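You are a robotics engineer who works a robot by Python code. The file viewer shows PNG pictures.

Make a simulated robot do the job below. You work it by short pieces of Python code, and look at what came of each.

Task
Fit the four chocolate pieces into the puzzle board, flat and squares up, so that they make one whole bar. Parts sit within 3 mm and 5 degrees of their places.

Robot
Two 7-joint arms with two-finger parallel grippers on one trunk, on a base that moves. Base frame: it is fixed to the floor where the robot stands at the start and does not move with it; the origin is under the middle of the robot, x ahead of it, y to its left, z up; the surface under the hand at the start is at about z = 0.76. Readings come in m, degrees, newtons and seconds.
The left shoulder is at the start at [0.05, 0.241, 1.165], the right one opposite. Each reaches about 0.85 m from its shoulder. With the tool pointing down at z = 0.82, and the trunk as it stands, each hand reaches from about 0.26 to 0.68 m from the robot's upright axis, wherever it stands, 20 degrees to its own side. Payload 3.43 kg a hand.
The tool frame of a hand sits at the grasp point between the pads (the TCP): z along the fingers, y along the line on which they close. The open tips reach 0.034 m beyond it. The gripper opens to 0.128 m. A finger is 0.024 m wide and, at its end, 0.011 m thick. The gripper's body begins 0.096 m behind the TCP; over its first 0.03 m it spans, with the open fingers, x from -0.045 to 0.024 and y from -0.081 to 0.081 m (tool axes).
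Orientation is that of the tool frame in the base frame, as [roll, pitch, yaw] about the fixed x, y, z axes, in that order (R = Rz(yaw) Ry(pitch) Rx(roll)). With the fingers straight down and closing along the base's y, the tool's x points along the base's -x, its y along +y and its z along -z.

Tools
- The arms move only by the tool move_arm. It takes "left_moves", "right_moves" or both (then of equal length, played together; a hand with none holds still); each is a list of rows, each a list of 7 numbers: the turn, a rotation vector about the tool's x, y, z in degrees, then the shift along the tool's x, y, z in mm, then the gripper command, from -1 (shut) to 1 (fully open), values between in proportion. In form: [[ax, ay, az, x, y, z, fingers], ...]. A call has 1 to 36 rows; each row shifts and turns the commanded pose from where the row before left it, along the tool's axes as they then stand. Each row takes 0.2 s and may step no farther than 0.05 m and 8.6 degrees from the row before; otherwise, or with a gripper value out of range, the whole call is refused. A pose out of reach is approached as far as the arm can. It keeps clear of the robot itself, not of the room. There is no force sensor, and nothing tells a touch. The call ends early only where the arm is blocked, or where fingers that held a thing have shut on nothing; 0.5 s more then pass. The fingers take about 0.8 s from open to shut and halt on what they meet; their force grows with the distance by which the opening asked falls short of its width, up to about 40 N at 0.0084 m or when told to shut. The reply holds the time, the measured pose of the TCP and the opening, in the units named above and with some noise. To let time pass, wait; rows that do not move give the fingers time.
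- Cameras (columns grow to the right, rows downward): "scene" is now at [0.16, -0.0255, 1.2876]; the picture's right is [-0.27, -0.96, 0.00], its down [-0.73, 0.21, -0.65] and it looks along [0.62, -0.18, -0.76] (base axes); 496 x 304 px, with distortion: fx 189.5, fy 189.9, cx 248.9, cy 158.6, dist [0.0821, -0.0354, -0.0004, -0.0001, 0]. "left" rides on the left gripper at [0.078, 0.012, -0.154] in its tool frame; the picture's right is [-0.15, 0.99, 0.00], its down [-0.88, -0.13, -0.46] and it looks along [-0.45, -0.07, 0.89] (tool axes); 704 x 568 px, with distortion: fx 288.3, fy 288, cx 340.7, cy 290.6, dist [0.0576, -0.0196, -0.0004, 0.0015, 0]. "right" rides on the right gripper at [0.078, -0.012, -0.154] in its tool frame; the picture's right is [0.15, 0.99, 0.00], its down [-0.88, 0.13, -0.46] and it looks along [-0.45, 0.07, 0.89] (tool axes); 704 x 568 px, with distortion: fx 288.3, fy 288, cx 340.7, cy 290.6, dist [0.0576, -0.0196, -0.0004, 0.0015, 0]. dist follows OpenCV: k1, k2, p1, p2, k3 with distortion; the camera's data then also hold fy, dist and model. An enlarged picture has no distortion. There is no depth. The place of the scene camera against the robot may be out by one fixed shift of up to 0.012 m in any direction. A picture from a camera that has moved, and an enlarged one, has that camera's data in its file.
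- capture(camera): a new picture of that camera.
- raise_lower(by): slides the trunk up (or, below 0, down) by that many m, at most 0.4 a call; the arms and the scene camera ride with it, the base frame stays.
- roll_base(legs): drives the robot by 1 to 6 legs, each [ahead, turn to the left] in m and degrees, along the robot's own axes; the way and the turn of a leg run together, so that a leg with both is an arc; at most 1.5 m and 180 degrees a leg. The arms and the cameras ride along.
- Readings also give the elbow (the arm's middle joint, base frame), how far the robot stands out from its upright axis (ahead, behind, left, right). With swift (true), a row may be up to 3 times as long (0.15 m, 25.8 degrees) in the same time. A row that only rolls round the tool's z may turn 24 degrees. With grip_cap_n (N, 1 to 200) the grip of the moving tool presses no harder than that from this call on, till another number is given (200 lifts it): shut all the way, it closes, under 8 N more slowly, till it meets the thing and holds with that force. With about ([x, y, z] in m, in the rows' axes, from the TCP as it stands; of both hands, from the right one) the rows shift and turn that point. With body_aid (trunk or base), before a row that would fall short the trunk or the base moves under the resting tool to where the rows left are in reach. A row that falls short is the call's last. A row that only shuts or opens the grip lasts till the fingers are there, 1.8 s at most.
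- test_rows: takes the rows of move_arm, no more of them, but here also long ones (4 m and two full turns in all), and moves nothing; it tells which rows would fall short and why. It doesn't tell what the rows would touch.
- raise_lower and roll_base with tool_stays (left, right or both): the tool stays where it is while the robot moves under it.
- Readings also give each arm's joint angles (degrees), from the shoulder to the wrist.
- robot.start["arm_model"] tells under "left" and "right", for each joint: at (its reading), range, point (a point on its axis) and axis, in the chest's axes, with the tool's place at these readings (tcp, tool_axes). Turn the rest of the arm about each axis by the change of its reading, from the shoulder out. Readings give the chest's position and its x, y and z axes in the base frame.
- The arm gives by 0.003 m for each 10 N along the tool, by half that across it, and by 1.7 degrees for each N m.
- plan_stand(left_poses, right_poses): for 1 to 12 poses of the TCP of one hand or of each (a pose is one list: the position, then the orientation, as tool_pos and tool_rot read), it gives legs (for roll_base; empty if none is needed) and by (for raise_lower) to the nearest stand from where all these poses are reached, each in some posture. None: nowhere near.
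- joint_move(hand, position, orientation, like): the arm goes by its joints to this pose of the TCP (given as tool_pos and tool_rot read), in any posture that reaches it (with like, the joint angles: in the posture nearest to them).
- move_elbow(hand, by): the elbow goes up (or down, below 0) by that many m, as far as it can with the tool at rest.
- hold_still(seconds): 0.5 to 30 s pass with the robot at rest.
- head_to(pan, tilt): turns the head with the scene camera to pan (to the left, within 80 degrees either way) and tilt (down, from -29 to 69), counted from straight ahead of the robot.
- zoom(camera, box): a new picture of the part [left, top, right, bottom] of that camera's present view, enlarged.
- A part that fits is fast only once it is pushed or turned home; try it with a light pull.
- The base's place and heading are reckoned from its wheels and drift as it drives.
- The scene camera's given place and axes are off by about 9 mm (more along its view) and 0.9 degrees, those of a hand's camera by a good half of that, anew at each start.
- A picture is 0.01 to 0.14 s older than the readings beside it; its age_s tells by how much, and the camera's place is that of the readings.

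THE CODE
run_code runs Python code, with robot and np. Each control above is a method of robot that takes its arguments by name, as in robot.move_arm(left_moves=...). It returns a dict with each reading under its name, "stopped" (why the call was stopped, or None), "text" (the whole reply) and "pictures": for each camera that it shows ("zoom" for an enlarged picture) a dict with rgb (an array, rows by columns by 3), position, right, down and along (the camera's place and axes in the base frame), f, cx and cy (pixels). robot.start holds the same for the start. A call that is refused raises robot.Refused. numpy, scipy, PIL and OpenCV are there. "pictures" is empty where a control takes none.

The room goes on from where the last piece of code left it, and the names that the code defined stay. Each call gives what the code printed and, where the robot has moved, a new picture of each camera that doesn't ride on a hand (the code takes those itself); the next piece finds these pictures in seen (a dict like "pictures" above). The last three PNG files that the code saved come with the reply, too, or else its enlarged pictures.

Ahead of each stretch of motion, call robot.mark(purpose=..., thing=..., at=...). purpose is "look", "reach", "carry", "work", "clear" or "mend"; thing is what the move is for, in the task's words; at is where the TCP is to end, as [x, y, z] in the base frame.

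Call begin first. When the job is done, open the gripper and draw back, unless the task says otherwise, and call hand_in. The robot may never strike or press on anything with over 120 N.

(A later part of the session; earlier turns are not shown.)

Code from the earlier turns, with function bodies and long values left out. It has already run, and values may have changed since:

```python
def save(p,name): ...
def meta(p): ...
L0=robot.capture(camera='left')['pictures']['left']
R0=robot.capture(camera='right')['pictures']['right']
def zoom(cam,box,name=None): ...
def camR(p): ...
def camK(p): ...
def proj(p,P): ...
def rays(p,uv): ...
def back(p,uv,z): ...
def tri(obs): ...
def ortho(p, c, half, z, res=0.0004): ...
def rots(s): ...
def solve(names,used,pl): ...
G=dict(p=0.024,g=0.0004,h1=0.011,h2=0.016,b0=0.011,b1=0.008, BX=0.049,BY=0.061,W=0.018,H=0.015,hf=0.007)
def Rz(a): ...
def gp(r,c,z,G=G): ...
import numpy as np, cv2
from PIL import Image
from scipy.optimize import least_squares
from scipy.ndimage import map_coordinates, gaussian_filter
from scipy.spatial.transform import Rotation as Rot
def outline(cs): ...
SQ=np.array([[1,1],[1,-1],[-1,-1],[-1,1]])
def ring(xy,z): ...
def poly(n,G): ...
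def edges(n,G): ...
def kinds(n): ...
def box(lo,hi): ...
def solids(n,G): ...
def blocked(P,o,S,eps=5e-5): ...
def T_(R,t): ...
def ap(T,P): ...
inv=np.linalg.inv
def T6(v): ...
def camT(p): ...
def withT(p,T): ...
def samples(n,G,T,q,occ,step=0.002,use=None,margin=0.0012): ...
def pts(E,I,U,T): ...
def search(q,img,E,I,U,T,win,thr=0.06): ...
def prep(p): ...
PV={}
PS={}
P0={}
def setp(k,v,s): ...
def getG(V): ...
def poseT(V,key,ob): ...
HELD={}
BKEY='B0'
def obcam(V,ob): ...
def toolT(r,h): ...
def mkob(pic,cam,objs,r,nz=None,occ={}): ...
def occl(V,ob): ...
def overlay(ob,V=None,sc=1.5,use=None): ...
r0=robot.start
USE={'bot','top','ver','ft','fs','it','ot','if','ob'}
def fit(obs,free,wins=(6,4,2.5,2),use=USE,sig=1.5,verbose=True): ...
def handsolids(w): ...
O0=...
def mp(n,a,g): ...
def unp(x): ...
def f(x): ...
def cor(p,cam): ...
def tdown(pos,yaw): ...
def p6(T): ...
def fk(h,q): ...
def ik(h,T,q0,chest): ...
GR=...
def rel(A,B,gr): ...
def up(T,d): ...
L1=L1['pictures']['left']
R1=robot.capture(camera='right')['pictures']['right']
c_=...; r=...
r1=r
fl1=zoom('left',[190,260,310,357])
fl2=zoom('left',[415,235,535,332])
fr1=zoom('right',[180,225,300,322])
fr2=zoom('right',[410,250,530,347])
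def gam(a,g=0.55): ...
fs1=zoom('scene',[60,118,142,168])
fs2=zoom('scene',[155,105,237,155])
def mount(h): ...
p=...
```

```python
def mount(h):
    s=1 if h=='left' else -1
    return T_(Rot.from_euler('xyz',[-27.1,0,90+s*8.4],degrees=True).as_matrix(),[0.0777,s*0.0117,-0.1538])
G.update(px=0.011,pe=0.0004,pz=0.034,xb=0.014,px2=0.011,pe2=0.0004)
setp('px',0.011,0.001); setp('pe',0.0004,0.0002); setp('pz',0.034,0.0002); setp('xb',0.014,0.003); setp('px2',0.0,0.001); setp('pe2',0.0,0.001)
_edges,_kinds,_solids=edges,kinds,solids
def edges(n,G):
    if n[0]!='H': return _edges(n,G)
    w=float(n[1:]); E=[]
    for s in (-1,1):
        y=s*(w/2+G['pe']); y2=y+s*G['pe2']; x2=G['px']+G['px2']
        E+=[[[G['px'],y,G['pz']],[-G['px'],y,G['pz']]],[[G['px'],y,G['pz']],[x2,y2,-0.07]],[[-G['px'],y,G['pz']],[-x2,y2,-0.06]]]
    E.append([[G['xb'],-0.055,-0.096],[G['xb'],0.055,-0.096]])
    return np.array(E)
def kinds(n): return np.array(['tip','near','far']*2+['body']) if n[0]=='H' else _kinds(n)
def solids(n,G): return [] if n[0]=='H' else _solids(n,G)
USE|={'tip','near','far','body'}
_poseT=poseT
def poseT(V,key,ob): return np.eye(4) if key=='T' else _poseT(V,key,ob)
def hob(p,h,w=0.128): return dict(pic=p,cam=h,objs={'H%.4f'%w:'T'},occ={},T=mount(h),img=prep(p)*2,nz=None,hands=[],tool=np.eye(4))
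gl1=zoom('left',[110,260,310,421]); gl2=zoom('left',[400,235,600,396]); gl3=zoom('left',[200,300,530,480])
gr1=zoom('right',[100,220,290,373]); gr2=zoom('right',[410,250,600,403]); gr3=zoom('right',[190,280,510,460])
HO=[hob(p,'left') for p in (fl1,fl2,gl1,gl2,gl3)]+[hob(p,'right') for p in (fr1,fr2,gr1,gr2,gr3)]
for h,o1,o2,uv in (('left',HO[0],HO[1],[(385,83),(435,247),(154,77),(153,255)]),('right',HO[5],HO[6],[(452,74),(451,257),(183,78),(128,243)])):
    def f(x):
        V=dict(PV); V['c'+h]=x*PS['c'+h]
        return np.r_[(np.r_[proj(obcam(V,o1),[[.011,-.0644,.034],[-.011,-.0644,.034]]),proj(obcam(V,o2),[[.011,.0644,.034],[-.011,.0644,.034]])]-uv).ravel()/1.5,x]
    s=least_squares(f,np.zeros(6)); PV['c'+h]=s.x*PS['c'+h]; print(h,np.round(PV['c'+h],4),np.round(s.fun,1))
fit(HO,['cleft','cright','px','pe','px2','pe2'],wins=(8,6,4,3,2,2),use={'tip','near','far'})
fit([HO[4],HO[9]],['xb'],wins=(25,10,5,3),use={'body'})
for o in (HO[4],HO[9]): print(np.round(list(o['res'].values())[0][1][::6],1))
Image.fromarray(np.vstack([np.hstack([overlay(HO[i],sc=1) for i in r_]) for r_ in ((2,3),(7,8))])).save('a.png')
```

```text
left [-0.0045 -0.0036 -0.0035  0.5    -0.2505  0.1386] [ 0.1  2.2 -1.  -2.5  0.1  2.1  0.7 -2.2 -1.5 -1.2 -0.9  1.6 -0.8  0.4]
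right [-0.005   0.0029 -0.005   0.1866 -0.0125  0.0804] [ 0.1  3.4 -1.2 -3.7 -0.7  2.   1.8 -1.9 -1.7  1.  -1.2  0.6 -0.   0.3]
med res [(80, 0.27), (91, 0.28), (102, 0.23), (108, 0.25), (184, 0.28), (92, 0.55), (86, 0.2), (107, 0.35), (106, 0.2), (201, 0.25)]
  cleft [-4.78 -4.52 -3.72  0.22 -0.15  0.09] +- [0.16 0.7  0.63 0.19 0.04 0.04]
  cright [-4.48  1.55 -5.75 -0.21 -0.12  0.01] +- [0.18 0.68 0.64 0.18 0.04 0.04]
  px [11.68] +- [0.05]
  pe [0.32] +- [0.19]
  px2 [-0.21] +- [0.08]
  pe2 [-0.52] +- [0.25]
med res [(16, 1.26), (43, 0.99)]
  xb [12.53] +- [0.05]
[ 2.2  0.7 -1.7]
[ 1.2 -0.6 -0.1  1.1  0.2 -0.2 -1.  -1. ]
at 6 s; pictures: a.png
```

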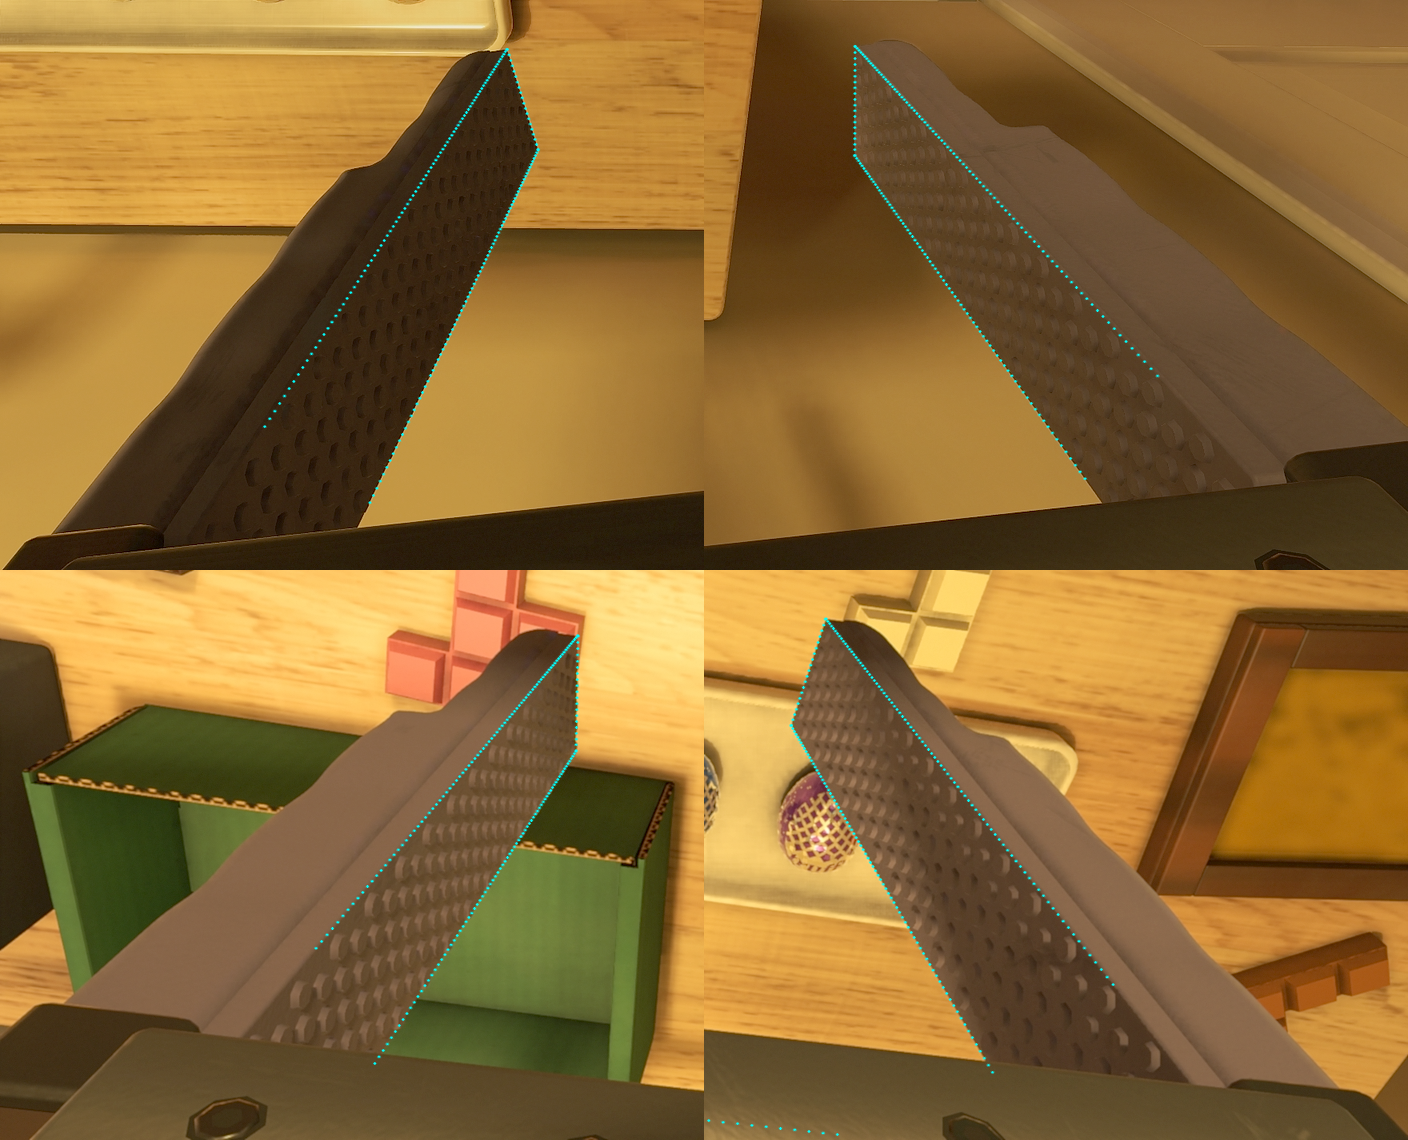

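```python
def coarse(q,img,E,I,U,T,rng=70):
    uv=proj(q,pts(E,I,U,T)); t=proj(q,pts(E,I,U+0.01,T))-uv; t/=np.linalg.norm(t,axis=1)[:,None]+1e-12; nr=np.c_[-t[:,1],t[:,0]]
    im=gaussian_filter(img,(1.5,1.5,0)); gy,gx=np.gradient(im,axis=(0,1)); h,w=im.shape[:2]; best=(-1,0,0)
    for dy in range(-rng,rng+1,2):
        dxs=np.arange(-rng,rng+1,2); y=np.clip(np.round(uv[:,1]+dy).astype(int),0,h-1)[None,:]; x=np.clip(np.round(uv[None,:,0]+dxs[:,None]).astype(int),0,w-1)
        a=np.linalg.norm(gx[y,x]*nr[None,:,0,None]+gy[y,x]*nr[None,:,1,None],axis=-1); b=np.linalg.norm(gx[y,x]*t[None,:,0,None]+gy[y,x]*t[None,:,1,None],axis=-1)
        s=np.sqrt(np.clip(a-b,0,0.5)).sum(1); j=s.argmax()
        if s[j]>best[0]: best=(s[j],dxs[j],dy)
    return best[1],best[2]
def obcam(V,ob):
    T=ob['T']
    if ob.get('nz'):
        if ob['cam']=='scene': T=T@T6(V[ob['nz']])
        else: T=ob['tool']@T6(V[ob['nz']])@mount(ob['cam'])
    if ob.get('old'): v=V['odo']; T=T_(Rz(v[2]),[v[0],v[1],0])@T
    return withT(ob['pic'],T@T6(V['c'+ob['cam']]))
def poseT(V,key,ob):
    if key=='T': return np.eye(4)
    v=V[key]
    if key.startswith('h'): return ob['tool']@T6(V[ob['nz']])@T6(v)@HELD[key]
    if key.startswith('i'): return poseT(V,BKEY if ob is None else {**ob['occ'],**ob['objs']}.get('B',BKEY),ob)@T_(Rz(v[2]),[v[0],v[1],V['hf'][0]])
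    return T_(Rz(v[2]),[v[0],v[1],V['z0'][0]])
def measure(ob,win,use,co=False):
    g=getG(PV); q=obcam(PV,ob); oc=occl(PV,ob); m=[]
    for n,k in ob['objs'].items():
        T=poseT(PV,k,ob); I,U=samples(n,g,T,q,oc,use=ob.get('use',use))
        if len(I)<3: continue
        qq=dict(q); E=edges(n,g)
        if co: dx,dy=coarse(q,ob['img'],E,I,U,T); qq['cx']=q['cx']+dx; qq['cy']=q['cy']+dy; print('coarse',ob['cam'],n,dx,dy,end='; ')
        uv,nr,ok=search(qq,ob['img'],E,I,U,T,win)
        if ok.sum()>2: m.append((n,k,I[ok],U[ok],uv[ok],nr[ok]))
    ob['m']=m
def fit(obs,free,wins=(6,4,2.5,2),use=USE,sig=2.0,show=None,old=(),co=False):
    allo=list(obs)+list(old); free=list(dict.fromkeys(free))
    def unpack(x):
        V=dict(PV); i=0
        for k in free: n=len(PV[k]); V[k]=P0[k]+x[i:i+n]*PS[k]; i+=n
        return V
    owner=[k for k in free for _ in PV[k]]
    def dep(ob,k): return k in G or k=='z0' or k=='c'+ob['cam'] or k==ob.get('nz') or k in ob['objs'].values() or k in ob['occ'].values() or (k=='odo' and ob.get('old'))
    def res(V,key=None,base=None):
        g=getG(V); EE={} if (key is None or key in G) else res.EE; R=[]
        for ob in allo:
            if key is not None and not dep(ob,key): R+=base[len(R):len(R)+len(ob['m'])]; continue
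            q=obcam(V,ob)
            for n,k,I,U,uv,nr in ob['m']:
                if n not in EE: EE[n]=edges(n,g)
                R.append(((proj(q,pts(EE[n],I,U,poseT(V,k,ob)))-uv)*nr).sum(1))
        if key is None: res.EE=EE
        return R
    for j,win in enumerate(wins):
        for ob in obs: measure(ob,win,use,co and j==0)
        c=max(0.6,win/3.5); x=np.concatenate([(PV[k]-P0[k])/PS[k] for k in free])
        R=res(unpack(x)); r=np.concatenate(R); J=np.stack([(np.concatenate(res(unpack(x+1e-4*e),k,R))-r)/1e-4 for e,k in zip(np.eye(len(x)),owner)],1)
        dx=np.zeros(len(x))
        for it in range(14):
            w=1/(1+((r+J@dx)/(c*(1000 if it==0 and co and j==0 else 3 if it<4 else 1)))**2)/sig**2; H=J.T@(J*w[:,None])+np.eye(len(x)); dx=-np.linalg.solve(H,J.T@(w*r)+x)
        PV.update(unpack(x+dx))
    R=res(PV); sd=np.sqrt(np.diag(inv(H))); i=0; j=0
    for ob in allo:
        ob['res']={}
        for mm in ob['m']: ob['res'][mm[0]]=(mm[2],R[j]); j+=1
    print('\nmed res',[(ob['cam'][0]+n[0],len(r),round(float(np.median(abs(r))),2)) for ob in obs for n,(_,r) in ob['res'].items()])
    for k in free:
        n=len(PV[k]); u=np.array({1:[1000],3:[1000,1000,1],6:[1000]*3+[1]*3}[n])
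        if show is None or k in show: print(' ',k,np.round(PV[k]*u,2),'+-',np.round(sd[i:i+n]*PS[k]*u,2))
        i+=n
NZ=[]
def newnz(name,s=(0.0007,0.12)): setp(name,[0]*6,[s[0]]*3+[s[1]]*3); NZ.append(name); return name
def look(cam,r,groups,nz,occ={},pad=0.008):
    p=robot.capture(camera=cam)['pictures'][cam]; out=[]; h,w=p['rgb'].shape[:2]; look.full=p
    if nz not in PV: newnz(nz)
    for objs in groups:
        o=mkob(p,cam,objs,r,nz); q=obcam(PV,o); n,k=list(objs.items())[0]
        P=ap(poseT(PV,k,o),edges(n,getG(PV)).reshape(-1,3)); P=np.concatenate([P+[a*pad,b*pad,0] for a,b in SQ]); uv=proj(q,P)
        lo=np.clip(uv.min(0),0,[w,h]); hi=np.clip(uv.max(0),0,[w,h])
        if (hi-lo).min()<15: print('not in view',cam,n); continue
        out.append(mkob(zoom(cam,[int(lo[0]),int(lo[1]),int(hi[0]),int(hi[1])]),cam,objs,r,nz,occ))
    return out
for o in O0:
    o['old']=True; o['nz']='n0'+o['cam']
    if o['nz'] not in PV: newnz(o['nz'])
setp('odo',[0,0,0],[.003,.003,.4]); setp('cscene',[0]*6,[.008,.008,.011,.55,.55,.55]); PV['cscene']=np.array([-.006,-.0014,.02,0.02,.18,-.48])
for o in HO: o['use']={'tip','near','far'}; measure(o,2,USE)
CAL=['cscene','cleft','cright','odo','z0','p','g','h1','h2','b0','b1','BX','BY','W','H','hf','px','pe','px2','pe2']
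OBJ=['B0','F0','V0','U0','L0']
fit(O0,CAL+OBJ+NZ,old=HO,co=True,wins=(6,4,3,2),show=[])
O1=look('left',r1,[{'B':'B0'},{'V':'V0'},{'U':'U0'}],'n1left')+look('right',r1,[{'B':'B0'},{'F':'F0'},{'U':'U0'},{'L':'L0'}],'n1right')+look('scene',r1,[{n:n+'0'} for n in 'BVUFL'],'n1scene')
fit(O1,CAL+OBJ+NZ,old=HO+O0,co=True,wins=(6,4,3,2))
for r,p,h in ((r0,L0,'left'),(r0,R0,'right'),(r1,L1,'left'),(r1,R1,'right')): print(h,np.round(rel(toolT(r,h),camT(p)@inv(mount(h)),0),2))
```

```text
coarse left F -18 -22; coarse left V -20 -16; coarse left B -12 -10; coarse scene U 0 0; coarse scene V 0 0; coarse scene B 0 0; coarse scene F 0 0; coarse scene L 0 0; coarse right F -6 -12; coarse right L -10 -12; coarse right B -2 -8; coarse right U -6 -18; 
med res [('lF', 354, 0.16), ('lV', 390, 0.12), ('lB', 698, 0.25), ('sU', 390, 0.26), ('sV', 376, 0.12), ('sB', 707, 0.28), ('sF', 348, 0.15), ('sL', 330, 0.13), ('rF', 227, 0.16), ('rL', 403, 0.22), ('rB', 673, 0.29), ('rU', 351, 0.16)]
coarse left B 8 0; coarse left V 18 2; coarse left U 26 0; coarse right B 0 0; coarse right F 2 -4; coarse right U 2 0; coarse right L 2 -4; coarse scene B 2 0; coarse scene V 2 0; coarse scene U 2 2; coarse scene F 2 2; coarse scene L 2 2; 
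med res [('lB', 705, 0.43), ('lV', 419, 0.12), ('lU', 389, 0.18), ('rB', 639, 0.26), ('rF', 222, 0.13), ('rU', 342, 0.14), ('rL', 390, 0.12), ('sB', 636, 0.27), ('sV', 388, 0.14), ('sU', 420, 0.12), ('sF', 369, 0.21), ('sL', 376, 0.15)]
  cscene [-2.41 -0.28 19.8   0.03  0.2  -0.45] +- [0.74 0.8  0.92 0.09 0.1  0.1 ]
  cleft [-4.72 -5.56 -3.82 -0.07 -0.17  0.11] +- [0.18 0.27 0.64 0.07 0.05 0.05]
  cright [-4.54  0.51 -5.87 -0.5  -0.11 -0.  ] +- [0.19 0.27 0.64 0.07 0.05 0.05]
  odo [-0.45  0.7   0.03] +- [0.65 0.84 0.08]
  z0 [759.74] +- [1.]
  p [23.99] +- [0.04]
  g [0.25] +- [0.01]
  h1 [10.72] +- [0.06]
  h2 [15.78] +- [0.06]
  b0 [10.84] +- [0.05]
  b1 [8.64] +- [0.02]
  BX [48.61] +- [0.09]
  BY [60.76] +- [0.11]
  W [17.08] +- [0.05]
  H [17.55] +- [0.11]
  hf [8.34] +- [0.14]
  px [11.68] +- [0.05]
  pe [0.34] +- [0.19]
  px2 [-0.11] +- [0.06]
  pe2 [-0.13] +- [0.1]
  B0 [604.06 115.39   6.59] +- [0.64 0.61 0.08]
  F0 [ 564.48 -422.95   -6.05] +- [0.72 0.74 0.09]
  V0 [740.95 190.96  32.86] +- [0.8  0.75 0.08]
  U0 [ 539.35 -117.47    0.51] +- [0.56 0.49 0.09]
  L0 [ 506.24 -603.8   -93.8 ] +- [0.87 1.01 0.08]
  n0left [-0.39  0.59 -0.32  0.08 -0.09 -0.07] +- [0.52 0.57 0.43 0.04 0.08 0.08]
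  n0scene [ 0.32 -0.09  0.01 -0.02  0.03  0.03] +- [0.59 0.59 0.54 0.09 0.09 0.09]
  n0right [ 0.4  -0.23  0.38  0.08 -0.05 -0.  ] +- [0.54 0.56 0.39 0.04 0.08 0.08]
  n1left [-0.12 -0.57 -0.11  0.21  0.08  0.01] +- [0.54 0.59 0.41 0.06 0.08 0.08]
  n1right [ 0.2   0.18 -0.01  0.05 -0.05 -0.06] +- [0.56 0.59 0.39 0.04 0.07 0.08]
  n1scene [-0.34  0.09  0.07  0.02 -0.02 -0.05] +- [0.59 0.59 0.54 0.09 0.09 0.09]
left [-0.01 -0.16 -0.09 -1.19  0.74 -0.79  0.  ]
right [ 0.1   0.03 -0.   -0.71 -0.61 -0.05  0.  ]
left [ 0.1   0.1   0.14  1.04 -3.09  0.33  0.  ]
right [0.07 0.   0.06 0.27 0.32 0.38 0.  ]
at 6 s; pictures: 071_zoom.png, 072_zoom.png, 073_zoom.png
```

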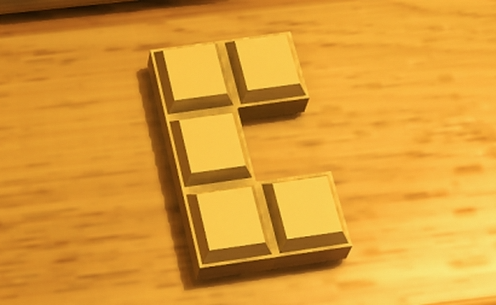

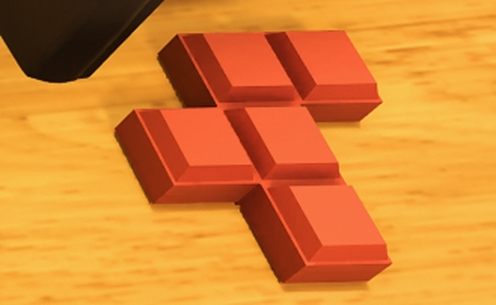

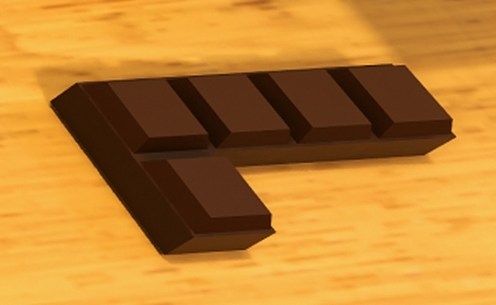

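```python
from scipy.spatial.transform import Slerp
from math import comb
def gcmd(w): return float(np.clip(w/0.064-1,-1,1))
CMD={h:toolT(r1,h) for h in ('left','right')}; GC={'left':1.0,'right':1.0}; last=r1
def plan(A,B,via=(),vmax=0.04,wmax=7.5,nmin=2,rspan=(0,1)):
    C=np.array([A[:3,3],*via,B[:3,3]]); m=len(C)-1; u=np.linspace(0,1,400)
    P=sum(comb(m,i)*((1-u)**(m-i)*u**i)[:,None]*C[i] for i in range(m+1))
    s=np.r_[0,np.cumsum(np.linalg.norm(np.diff(P,axis=0),axis=1))]+u*1e-9; L=s[-1]
    RR=Rot.from_matrix([A[:3,:3],B[:3,:3]]); ang=np.degrees((RR[0].inv()*RR[1]).magnitude()); sl=Slerp([0,1],RR)
    for n in range(nmin,37):
        k=np.arange(n)+.5; v=np.minimum(1,np.minimum(k,n-k)/3); f=np.cumsum(v)/v.sum(); fr=np.clip((f-rspan[0])/(rspan[1]-rspan[0]),0,1)
        if np.diff(np.r_[0,f]).max()*L<=vmax and np.diff(np.r_[0,fr]).max()*ang<=wmax: break
    return [T_(sl(b).as_matrix(),[np.interp(a*L,s,P[:,j]) for j in range(3)]) for a,b in zip(f,fr)]
def mkrows(h,Ts,gs):
    A=CMD[h]; rows=[]
    for T,g in zip(Ts,gs): rows.append(rel(A,T,g)); A=T
    return rows
def run(h,Ts,g=None,**kw):
    global last
    gs=[GC[h]]*len(Ts) if g is None else ([g]*len(Ts) if np.isscalar(g) else g)
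    last=robot.move_arm(**{h+'_moves':mkrows(h,Ts,gs)},**kw); CMD[h]=Ts[-1]; GC[h]=gs[-1]
    print('t',last['time'],'rows',len(Ts),'stopped',last['stopped'],last[h+'_tool_pos'],last[h+'_tool_rot'],'w',last[h+'_gripper_width'],'q',last[h+'_joint angles'],'chest',last['chest position'])
    print('  read-cmd (tool axes deg, mm)',np.round(rel(CMD[h],toolT(last,h),0)[:6],2))
    if last['stopped']: print(last['text'])
    return last
def mark(p,t,T): robot.mark(purpose=p,thing=t,at=[round(float(v),4) for v in T[:3,3]])
GR['V']=tdown([-0.035,-0.024,0.040],0)
T=up(poseT(PV,'V0',None)@GR['V'],0.025)
mark('reach','milk chocolate piece',T)
run('left',plan(CMD['left'],T,via=[T[:3,3]+[0,0,0.10]],rspan=(0,0.85)),gcmd(0.086))
O2=look('left',last,[{'V':'V0'},{'B':'B0'}],'n2left'); save(look.full,'a.png')
fit(O2,CAL+OBJ+NZ,old=HO+O0+O1,co=True,wins=(6,4,3,2),show=CAL[1:]+OBJ+['n2left'])
Image.fromarray(np.hstack([overlay(o,sc=1) for o in O2])).save('b.png')
```

```text
t 8.2 rows 10 stopped None [0.7261, 0.1505, 0.8246] [-179.8, 0.0, -147.4] w 0.086 q [85.5, 8.9, -104.0, 58.6, -86.0, 74.9, -105.6] chest [0.1773, 0.013, 1.165]
  read-cmd (tool axes deg, mm) [ 0.2   0.    0.26 -0.57 -1.93  0.14]
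coarse left V -2 10; coarse left B 0 4; 
med res [('lV', 395, 0.13), ('lB', 425, 0.21)]
  cleft [-4.69 -5.65 -3.85 -0.09 -0.17  0.12] +- [0.18 0.25 0.63 0.07 0.05 0.05]
  cright [-4.5   0.45 -5.89 -0.52 -0.12  0.01] +- [0.18 0.25 0.64 0.07 0.05 0.05]
  odo [-0.07  0.99  0.  ] +- [0.61 0.81 0.08]
  z0 [759.58] +- [0.85]
  p [24.] +- [0.04]
  g [0.26] +- [0.01]
  h1 [10.73] +- [0.05]
  h2 [15.79] +- [0.06]
  b0 [10.85] +- [0.05]
  b1 [8.64] +- [0.02]
  BX [48.66] +- [0.08]
  BY [60.87] +- [0.09]
  W [17.03] +- [0.04]
  H [17.72] +- [0.1]
  hf [8.52] +- [0.13]
  px [11.68] +- [0.05]
  pe [0.34] +- [0.19]
  px2 [-0.11] +- [0.06]
  pe2 [-0.1] +- [0.09]
  B0 [604.73 115.49   6.55] +- [0.49 0.45 0.07]
  F0 [ 564.72 -423.03   -6.1 ] +- [0.67 0.68 0.08]
  V0 [741.87 191.09  32.8 ] +- [0.59 0.53 0.07]
  U0 [ 539.85 -117.36    0.46] +- [0.49 0.43 0.07]
  L0 [ 506.3  -603.9   -93.85] +- [0.82 0.91 0.07]
  n2left [ 0.82  0.35  0.3   0.01 -0.02 -0.01] +- [0.47 0.47 0.42 0.1  0.08 0.07]
at 8 s; pictures: scene, a.png, b.png
```

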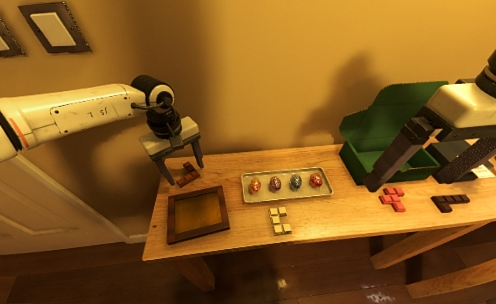

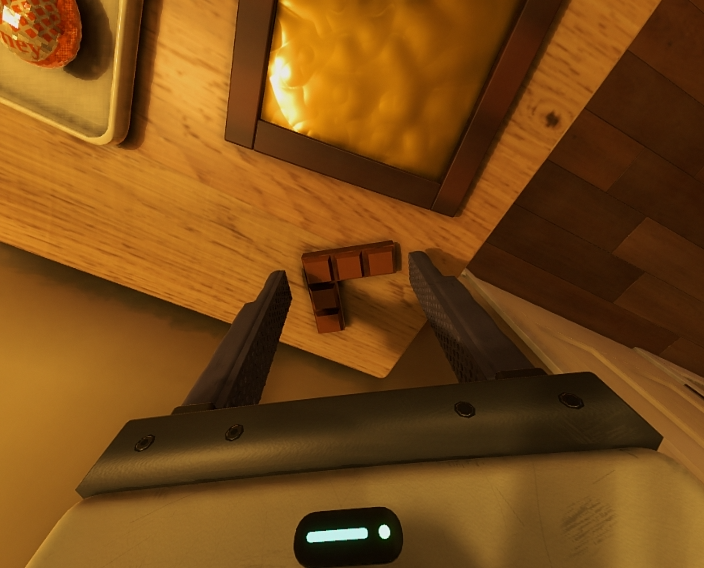

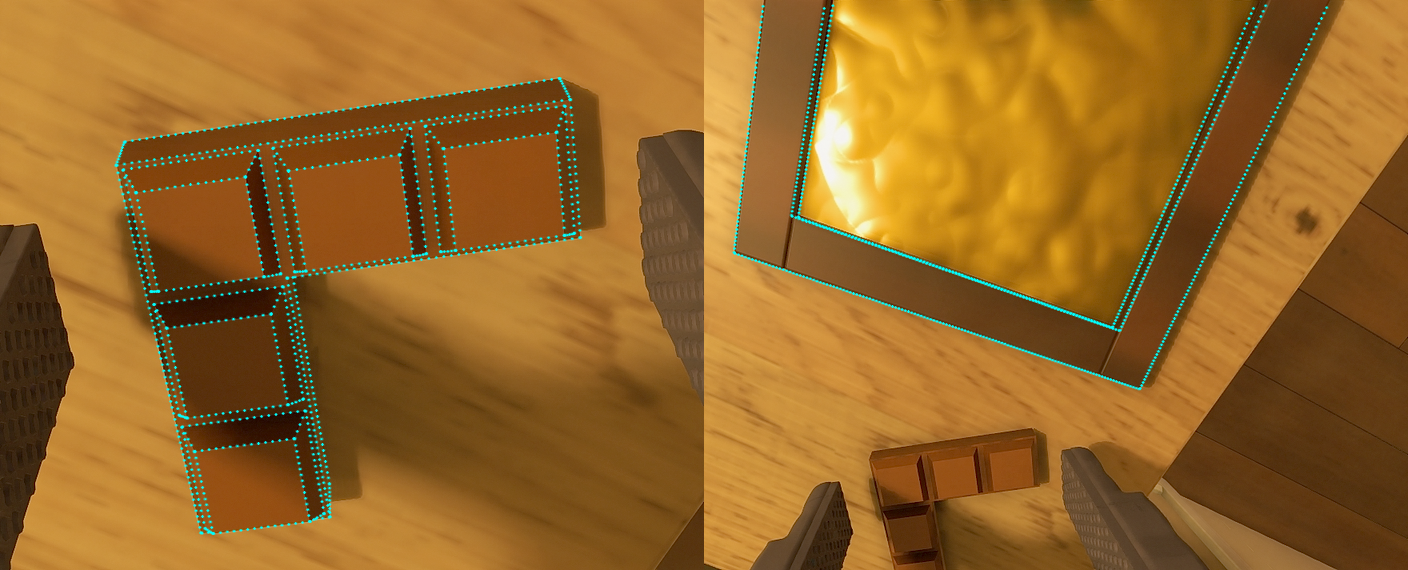

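```python
OLD=HO+O0+O1+O2
def act(h,nz): return toolT(last,h)@T6(PV[nz])
def show(T): return np.round(np.r_[T[:3,3]*1000,Rot.from_matrix(T[:3,:3]).as_euler('xyz',degrees=True)],2)
GR['V']=tdown([-0.035,-0.024,0.0403],0)
CMD['left']=act('left','n2left')
T=poseT(PV,'V0',None)@GR['V']
mark('reach','milk chocolate piece',T)
run('left',plan(CMD['left'],T,via=[T[:3,3]+[0,0,0.015]],vmax=0.01))
O3=look('left',last,[{'V':'V0'},{'B':'B0'}],'n3left')
fit(O3,CAL+OBJ+NZ,old=OLD,co=True,wins=(6,4,3,2),show=['cleft','z0','p','V0','B0','n2left','n3left'])
print('tool in piece',show(inv(poseT(PV,'V0',None))@act('left','n3left')))
Image.fromarray(overlay(O3[0],sc=1)).save('b.png')
def szoom(P,half=41,sc=2,name='s.png',marks=None):
    p=robot.capture(camera='scene')['pictures']['scene']; u=proj(cor(p,'scene'),P)[0]
    z=zoom('scene',[int(u[0]-half),int(u[1]-half*0.61),int(u[0]+half),int(u[1]+half*0.61)]); im=cv2.resize(gam(z['rgb'],0.65),None,fx=sc,fy=sc,interpolation=cv2.INTER_CUBIC)
    if marks is not None:
        for u in proj(withT(z,camT(z)@T6(PV['n1scene'])@T6(PV['cscene'])),marks): cv2.circle(im,tuple(np.round(((u+.5)*sc-.5)*16).astype(int).tolist()),24,(0,255,255),-1,cv2.LINE_AA,4)
    Image.fromarray(im).save(name); return z
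def tips(h,nz): w=last[h+'_gripper_width']/2+0.0003; return ap(act(h,nz),[[a*0.0117,b*w,0.034] for a,b in SQ])
_=szoom(T[:3,3]-[0,0,0.03],marks=tips('left','n3left'))
```

```text
t 9.2 rows 4 stopped None [0.724, 0.1518, 0.7999] [-179.7, -0.2, -146.9] w 0.086 q [83.0, 8.2, -104.8, 56.6, -87.0, 72.9, -106.0] chest [0.1773, 0.0131, 1.165]
  read-cmd (tool axes deg, mm) [ 0.3   0.2  -0.3   1.3   0.65 -0.02]
coarse left V 0 -10; coarse left B 0 -6; 
med res [('lV', 388, 0.11), ('lB', 398, 0.17)]
  cleft [-4.73 -5.72 -3.83 -0.11 -0.16  0.11] +- [0.17 0.23 0.63 0.06 0.04 0.04]
  z0 [759.61] +- [0.79]
  p [23.98] +- [0.03]
  B0 [604.32 115.3    6.55] +- [0.43 0.38 0.06]
  V0 [741.38 190.92  32.81] +- [0.51 0.44 0.06]
  n2left [ 1.27  0.47  0.34  0.01  0.01 -0.01] +- [0.39 0.39 0.36 0.09 0.08 0.06]
  n3left [-1.1  -0.23 -0.45  0.02 -0.13 -0.02] +- [0.39 0.39 0.37 0.09 0.08 0.06]
tool in piece [ -34.69  -23.69   40.74 -179.68   -0.07 -179.69]
at 9 s; pictures: scene, b.png, s.png
```

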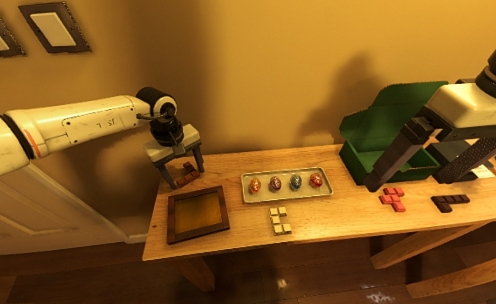

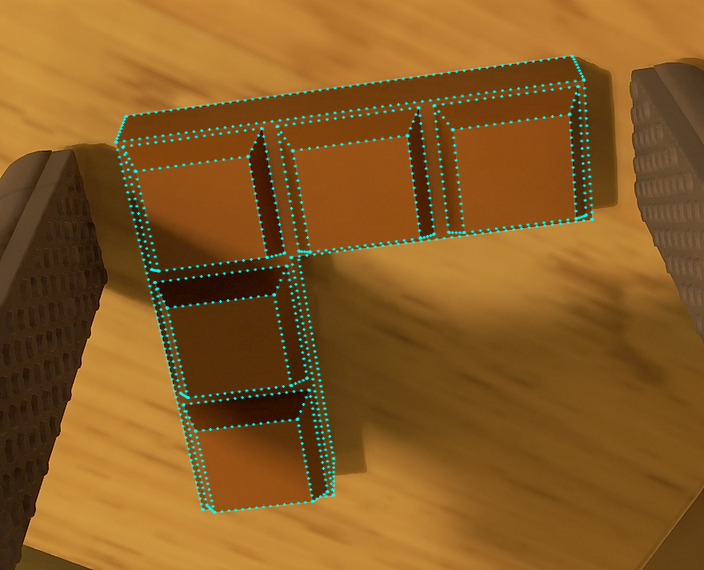

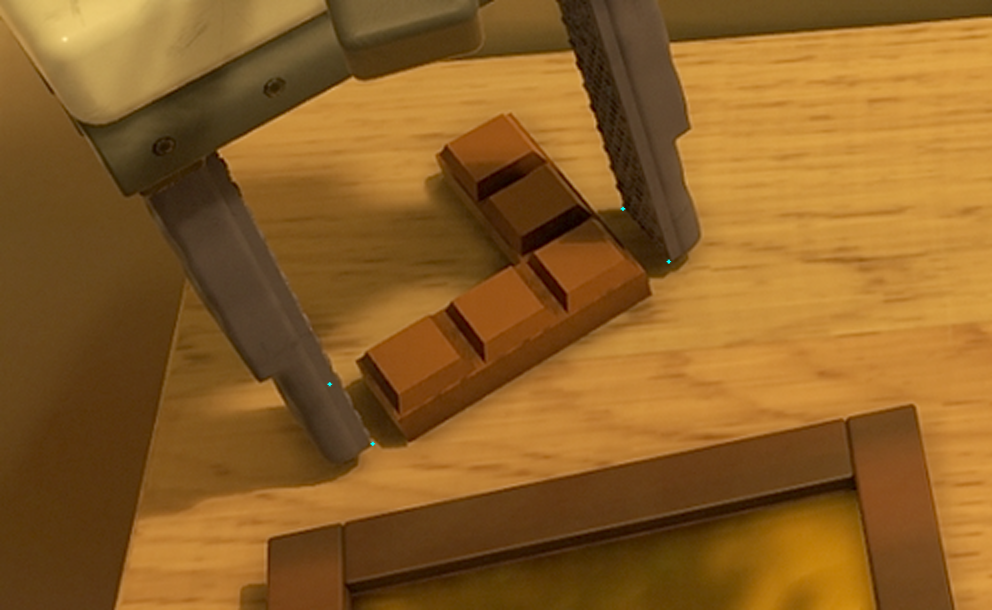

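```python
OLD+=O3
def newnz(name): setp(name,[0]*6,[.001,.001,.0006,.12,.12,.12]); NZ.append(name); return name
for k in NZ: PS[k][:3]=[.001,.001,.0006]
HELD['hV']=inv(act('left','n3left'))@poseT(PV,'V0',None)
run('left',[CMD['left']],-1,grip_cap_n=15)
def newheld(k,T): HELD[k]=T; setp(k,[0]*6,[.002]*3+[2]*3)
def heldT(k): return T6(PV[k])@HELD[k]
newheld('hV',HELD['hV'])
O4=look('left',last,[{'V':'hV'},{'B':'B0'}],'n4left')
fit(O4,['hV','n4left'],co=True,wins=(6,4,3,2))
print('tool in piece',show(inv(heldT('hV'))))
Image.fromarray(overlay(O4[0],sc=1)).save('b.png')
```

```text
t 11.1 rows 1 stopped None [0.7239, 0.1516, 0.7999] [-179.8, 0.0, -147.0] w 0.0712 q [83.0, 8.2, -104.8, 56.6, -87.0, 72.9, -106.0] chest [0.1773, 0.013, 1.165]
  read-cmd (tool axes deg, mm) [ 0.2  -0.   -0.2   1.5   0.54 -0.02]
coarse left V 2 4; coarse left B 2 -4; 
med res [('lV', 353, 0.1), ('lB', 397, 0.39)]
  hV [-0.49  0.17 -0.54  0.08  0.03 -0.09] +- [0.1  0.1  0.23 0.17 0.17 0.06]
  n4left [-1.7  -0.8   0.39  0.03 -0.02 -0.06] +- [0.09 0.17 0.25 0.12 0.11 0.07]
tool in piece [ -35.18  -23.86   40.2  -179.76   -0.04 -179.78]
at 11 s; pictures: scene, b.png
```

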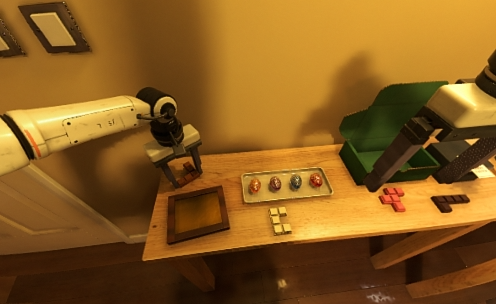

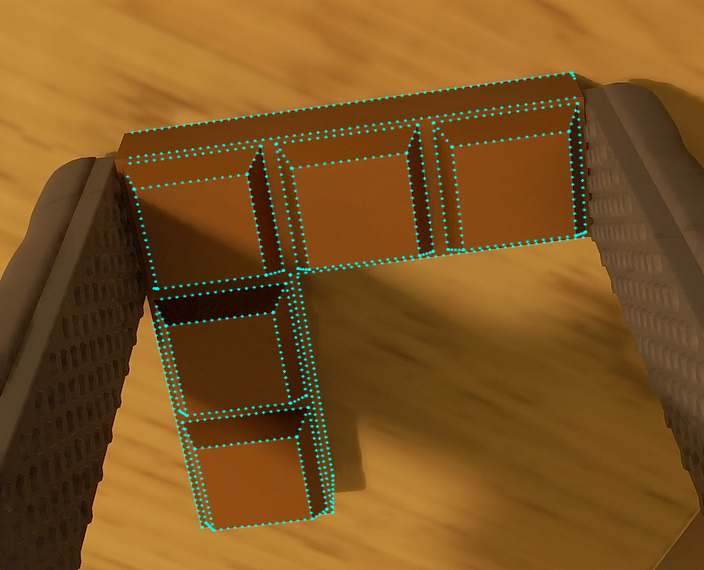

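```python
def goal(n,off,z): return poseT(PV,BKEY,None)@T_(Rz(off[2]),[off[0],off[1],z])@inv(heldT('h'+n))
CMD['left']=act('left','n4left')
T=goal('V',(0,0,0),PV['H'][0]+0.005)
mark('carry','milk chocolate piece',goal('V',(0,0,0),0.012))
A=CMD['left']
run('left',plan(A,T,via=[A[:3,3]+[0,0,0.06],A[:3,3]+[-0.02,-0.01,0.07],T[:3,3]+[0,0,0.05]],vmax=0.03,rspan=(0.1,0.9)))
O5=look('left',last,[{'V':'hV'},{'B':'B0'}],'n5left',occ={'V':'hV'}); save(look.full,'a.png')
fit(O5,['hV']+CAL+OBJ+NZ,old=OLD,co=True,wins=(6,4,3,2),show=['hV','cleft','z0','p','B0','BX','BY','W','H','hf','n5left'])
print('tool in piece',show(inv(heldT('hV'))))
print('piece in board',show(inv(poseT(PV,'B0',None))@poseT(PV,'hV',O5[0])))
Image.fromarray(overlay(O5[1],sc=1.6)).save('b.png')
```

```text
t 13.8 rows 11 stopped None [0.5724, 0.0874, 0.8234] [179.8, -0.5, -173.4] w 0.0712 q [89.5, 14.3, -108.8, 98.2, -92.8, 71.6, -96.9] chest [0.1785, 0.0118, 1.1658]
  read-cmd (tool axes deg, mm) [-0.44  0.46  0.17 -0.28 -0.22 -0.85]
coarse left V 0 0; coarse left B -2 2; 
med res [('lV', 341, 0.09), ('lB', 455, 0.19)]
  hV [-0.49  0.18 -0.56  0.1   0.07 -0.09] +- [0.31 0.11 0.64 0.17 0.18 0.08]
  cleft [-4.7  -5.66 -3.82 -0.09 -0.17  0.12] +- [0.18 0.22 0.6  0.06 0.04 0.05]
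  z0 [759.59] +- [0.75]
  p [23.98] +- [0.04]
  BX [48.65] +- [0.08]
  BY [60.87] +- [0.09]
  W [17.] +- [0.04]
  H [17.72] +- [0.1]
  hf [8.65] +- [0.12]
  B0 [604.46 115.26   6.54] +- [0.5  0.46 0.07]
  n5left [ 0.58  0.37 -0.12  0.    0.08 -0.02] +- [0.44 0.47 0.32 0.1  0.08 0.07]
tool in piece [ -35.18  -23.87   40.18 -179.78   -0.   -179.78]
piece in board [-0.77  0.42 23.58  0.41  0.58 -0.14]
at 14 s; pictures: scene, a.png, b.png
```

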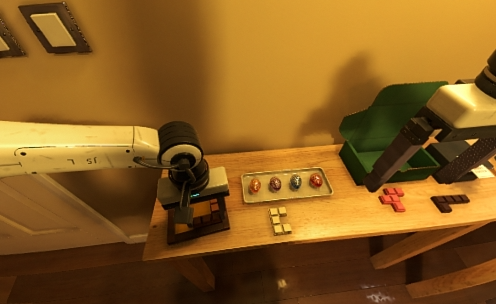

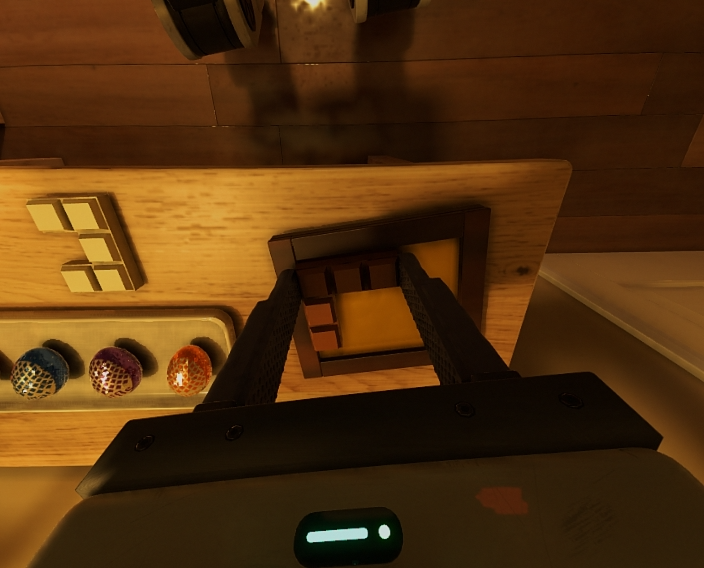

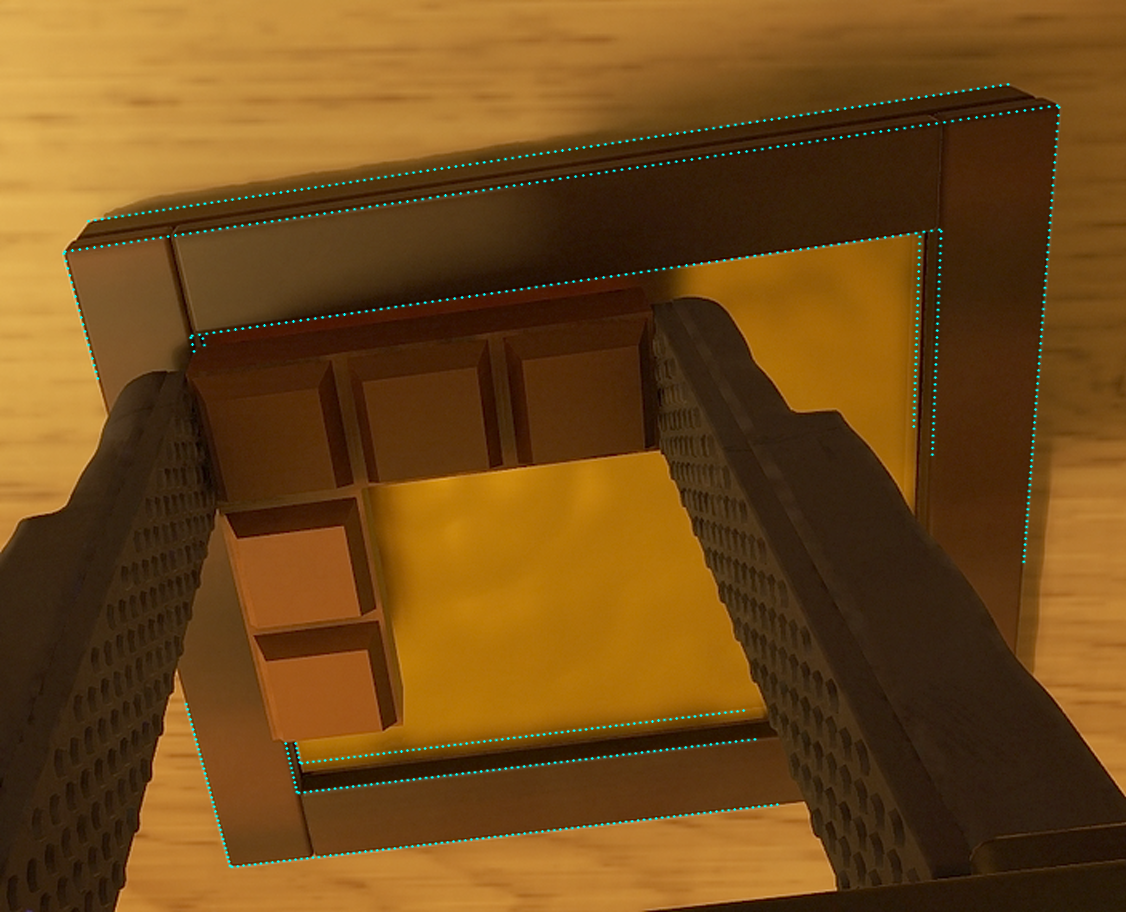

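```python
OLD+=[O5[1]]
CMD['left']=act('left','n5left')
Ts=[goal('V',(0.0004,0.0004,0),0.0215),goal('V',(0.0004,0.0004,0),0.0185),goal('V',(0.0003,0.0003,0),0.0155),goal('V',(0,0,0),0.0135),goal('V',(-0.0003,-0.0003,0),0.0124)]
run('left',Ts)
O6=look('left',last,[{'V':'hV'},{'B':'B0'}],'n6left',occ={'V':'hV'})
O6[0]['use']={'top','ft','fs'}; O6[1]['use']={'it','ot','ob'}
fit(O6,['hV','n6left'],co=True,wins=(6,4,3,2))
print('tool in piece',show(inv(heldT('hV'))))
print('piece in board',show(inv(poseT(PV,'B0',None))@poseT(PV,'hV',O6[0])))
Image.fromarray(overlay(O6[1],sc=1.6,use={'ot'})).save('b.png')
_=szoom([0.59,0.10,0.775])
```

```text
t 15.8 rows 5 stopped None [0.5708, 0.0862, 0.8129] [-179.7, 0.4, -173.4] w 0.0712 q [88.6, 14.3, -109.6, 98.5, -94.9, 70.3, -95.9] chest [0.1783, 0.0117, 1.1658]
  read-cmd (tool axes deg, mm) [ 0.08 -0.4   0.16  1.27 -0.86 -0.73]
coarse left V 0 0; coarse left B -4 -4; 
med res [('lV', 285, 0.09), ('lB', 357, 0.16)]
  hV [-0.52  0.18 -0.49  0.1   0.04 -0.09] +- [0.11 0.12 0.29 0.21 0.19 0.07]
  n6left [-0.33  0.65 -0.88 -0.01 -0.08 -0.04] +- [0.07 0.15 0.16 0.1  0.08 0.05]
tool in piece [ -35.21  -23.87   40.25 -179.78   -0.03 -179.78]
piece in board [-0.8  -0.63 14.23 -0.07 -0.52 -0.12]
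at 16 s; pictures: scene, b.png, s.png
```

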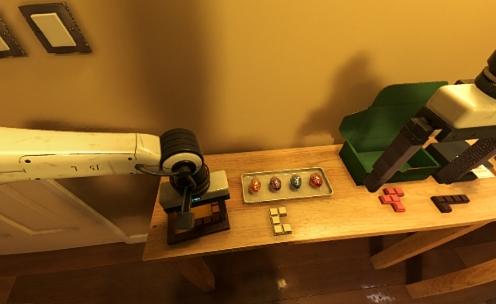

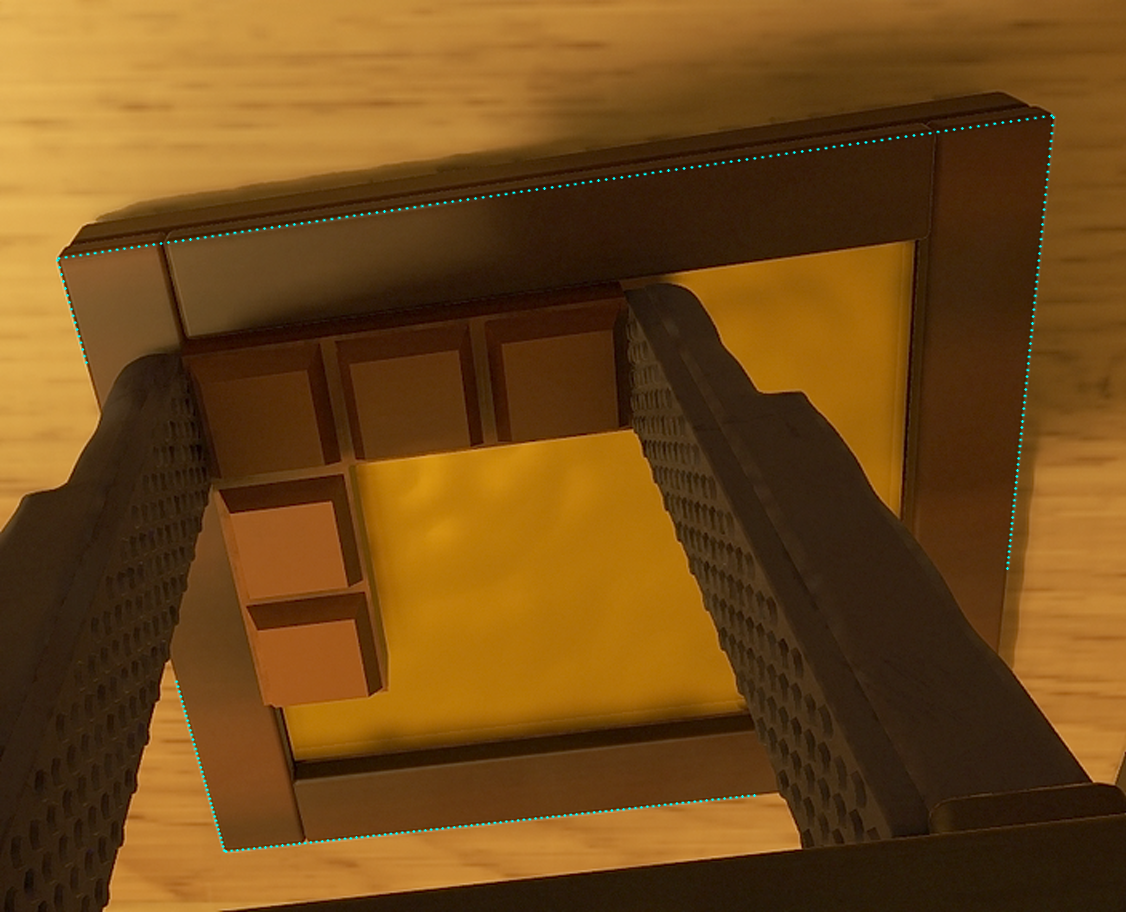

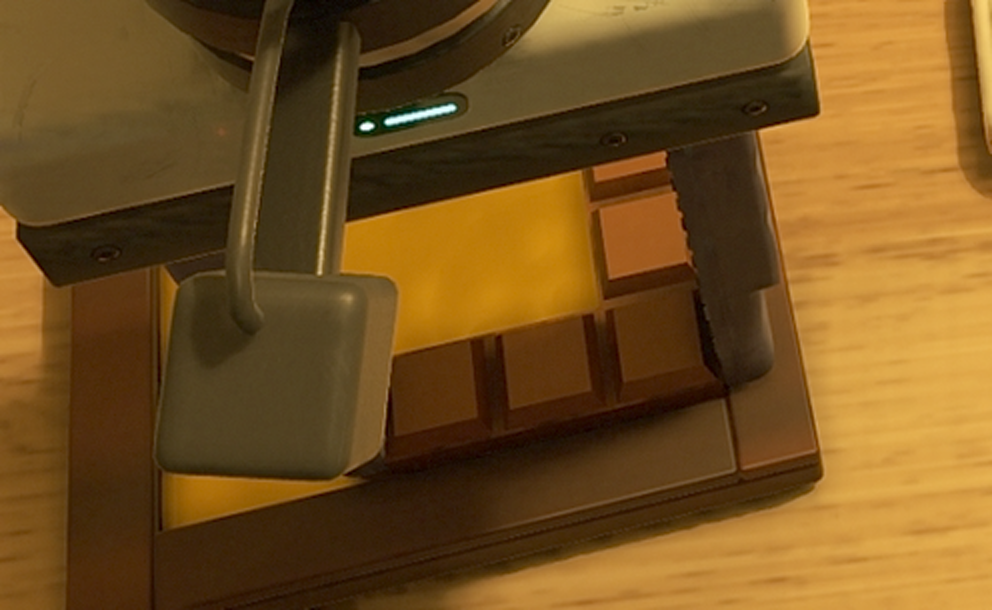

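```python
T=T_(np.eye(3),[0.0002,0,-0.0016])@CMD['left']
run('left',[T])
mark('clear','milk chocolate piece',T)
run('left',[T],gcmd(0.082))
setp('iV',[-0.0005,-0.0005,0],[.003,.003,3]); PV['hf'][0]=0.0098
O7=look('left',last,[{'V':'iV'},{'B':'B0'}],'n7left',occ={'V':'iV','B':'B0'})
for o in OLD+O7:
    if 'B' in o['objs']: o['use']={'it','ot','ob'}
for o in OLD:
    if 'B' in o['objs']: measure(o,2,USE)
fit(O7,['iV']+CAL+OBJ+NZ,old=OLD,co=True,wins=(6,4,3,2),show=['iV','cleft','z0','p','B0','BX','BY','W','H','hf','n7left'])
Image.fromarray(overlay(O7[0],sc=1.3)).save('a.png');Image.fromarray(overlay(O7[1],sc=1.6)).save('b.png')
```

```text
t 16.2 rows 1 stopped None [0.5709, 0.0863, 0.8128] [-179.7, 0.3, -173.5] w 0.0712 q [88.5, 14.3, -109.6, 98.4, -94.8, 70.3, -96.1] chest [0.178, 0.0117, 1.1659]
  read-cmd (tool axes deg, mm) [ 0.08 -0.3   0.26  1.36 -0.76 -2.23]
t 17.1 rows 1 stopped None [0.5721, 0.0864, 0.8137] [-179.4, 0.3, -173.5] w 0.0818 q [88.4, 14.6, -109.5, 98.5, -94.8, 69.9, -96.3] chest [0.1781, 0.0119, 1.1658]
  read-cmd (tool axes deg, mm) [ 0.38 -0.3   0.26  0.16 -0.8  -3.13]
coarse left V -6 16; coarse left B -2 2; 
med res [('lV', 344, 0.09), ('lB', 363, 0.18)]
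  iV [-0.72 -0.61 -0.13] +- [0.13 0.1  0.07]
  cleft [-4.72 -5.59 -3.88 -0.08 -0.17  0.11] +- [0.17 0.21 0.63 0.06 0.04 0.05]
  z0 [759.73] +- [0.76]
  p [23.98] +- [0.04]
  BX [48.62] +- [0.07]
  BY [60.87] +- [0.09]
  W [17.] +- [0.04]
  H [17.8] +- [0.09]
  hf [13.79] +- [0.23]
  B0 [604.51 115.13   6.53] +- [0.48 0.42 0.06]
  n7left [ 0.46  0.58  0.35 -0.    0.03 -0.05] +- [0.41 0.43 0.3  0.09 0.08 0.07]
at 17 s; pictures: scene, a.png, b.png
```

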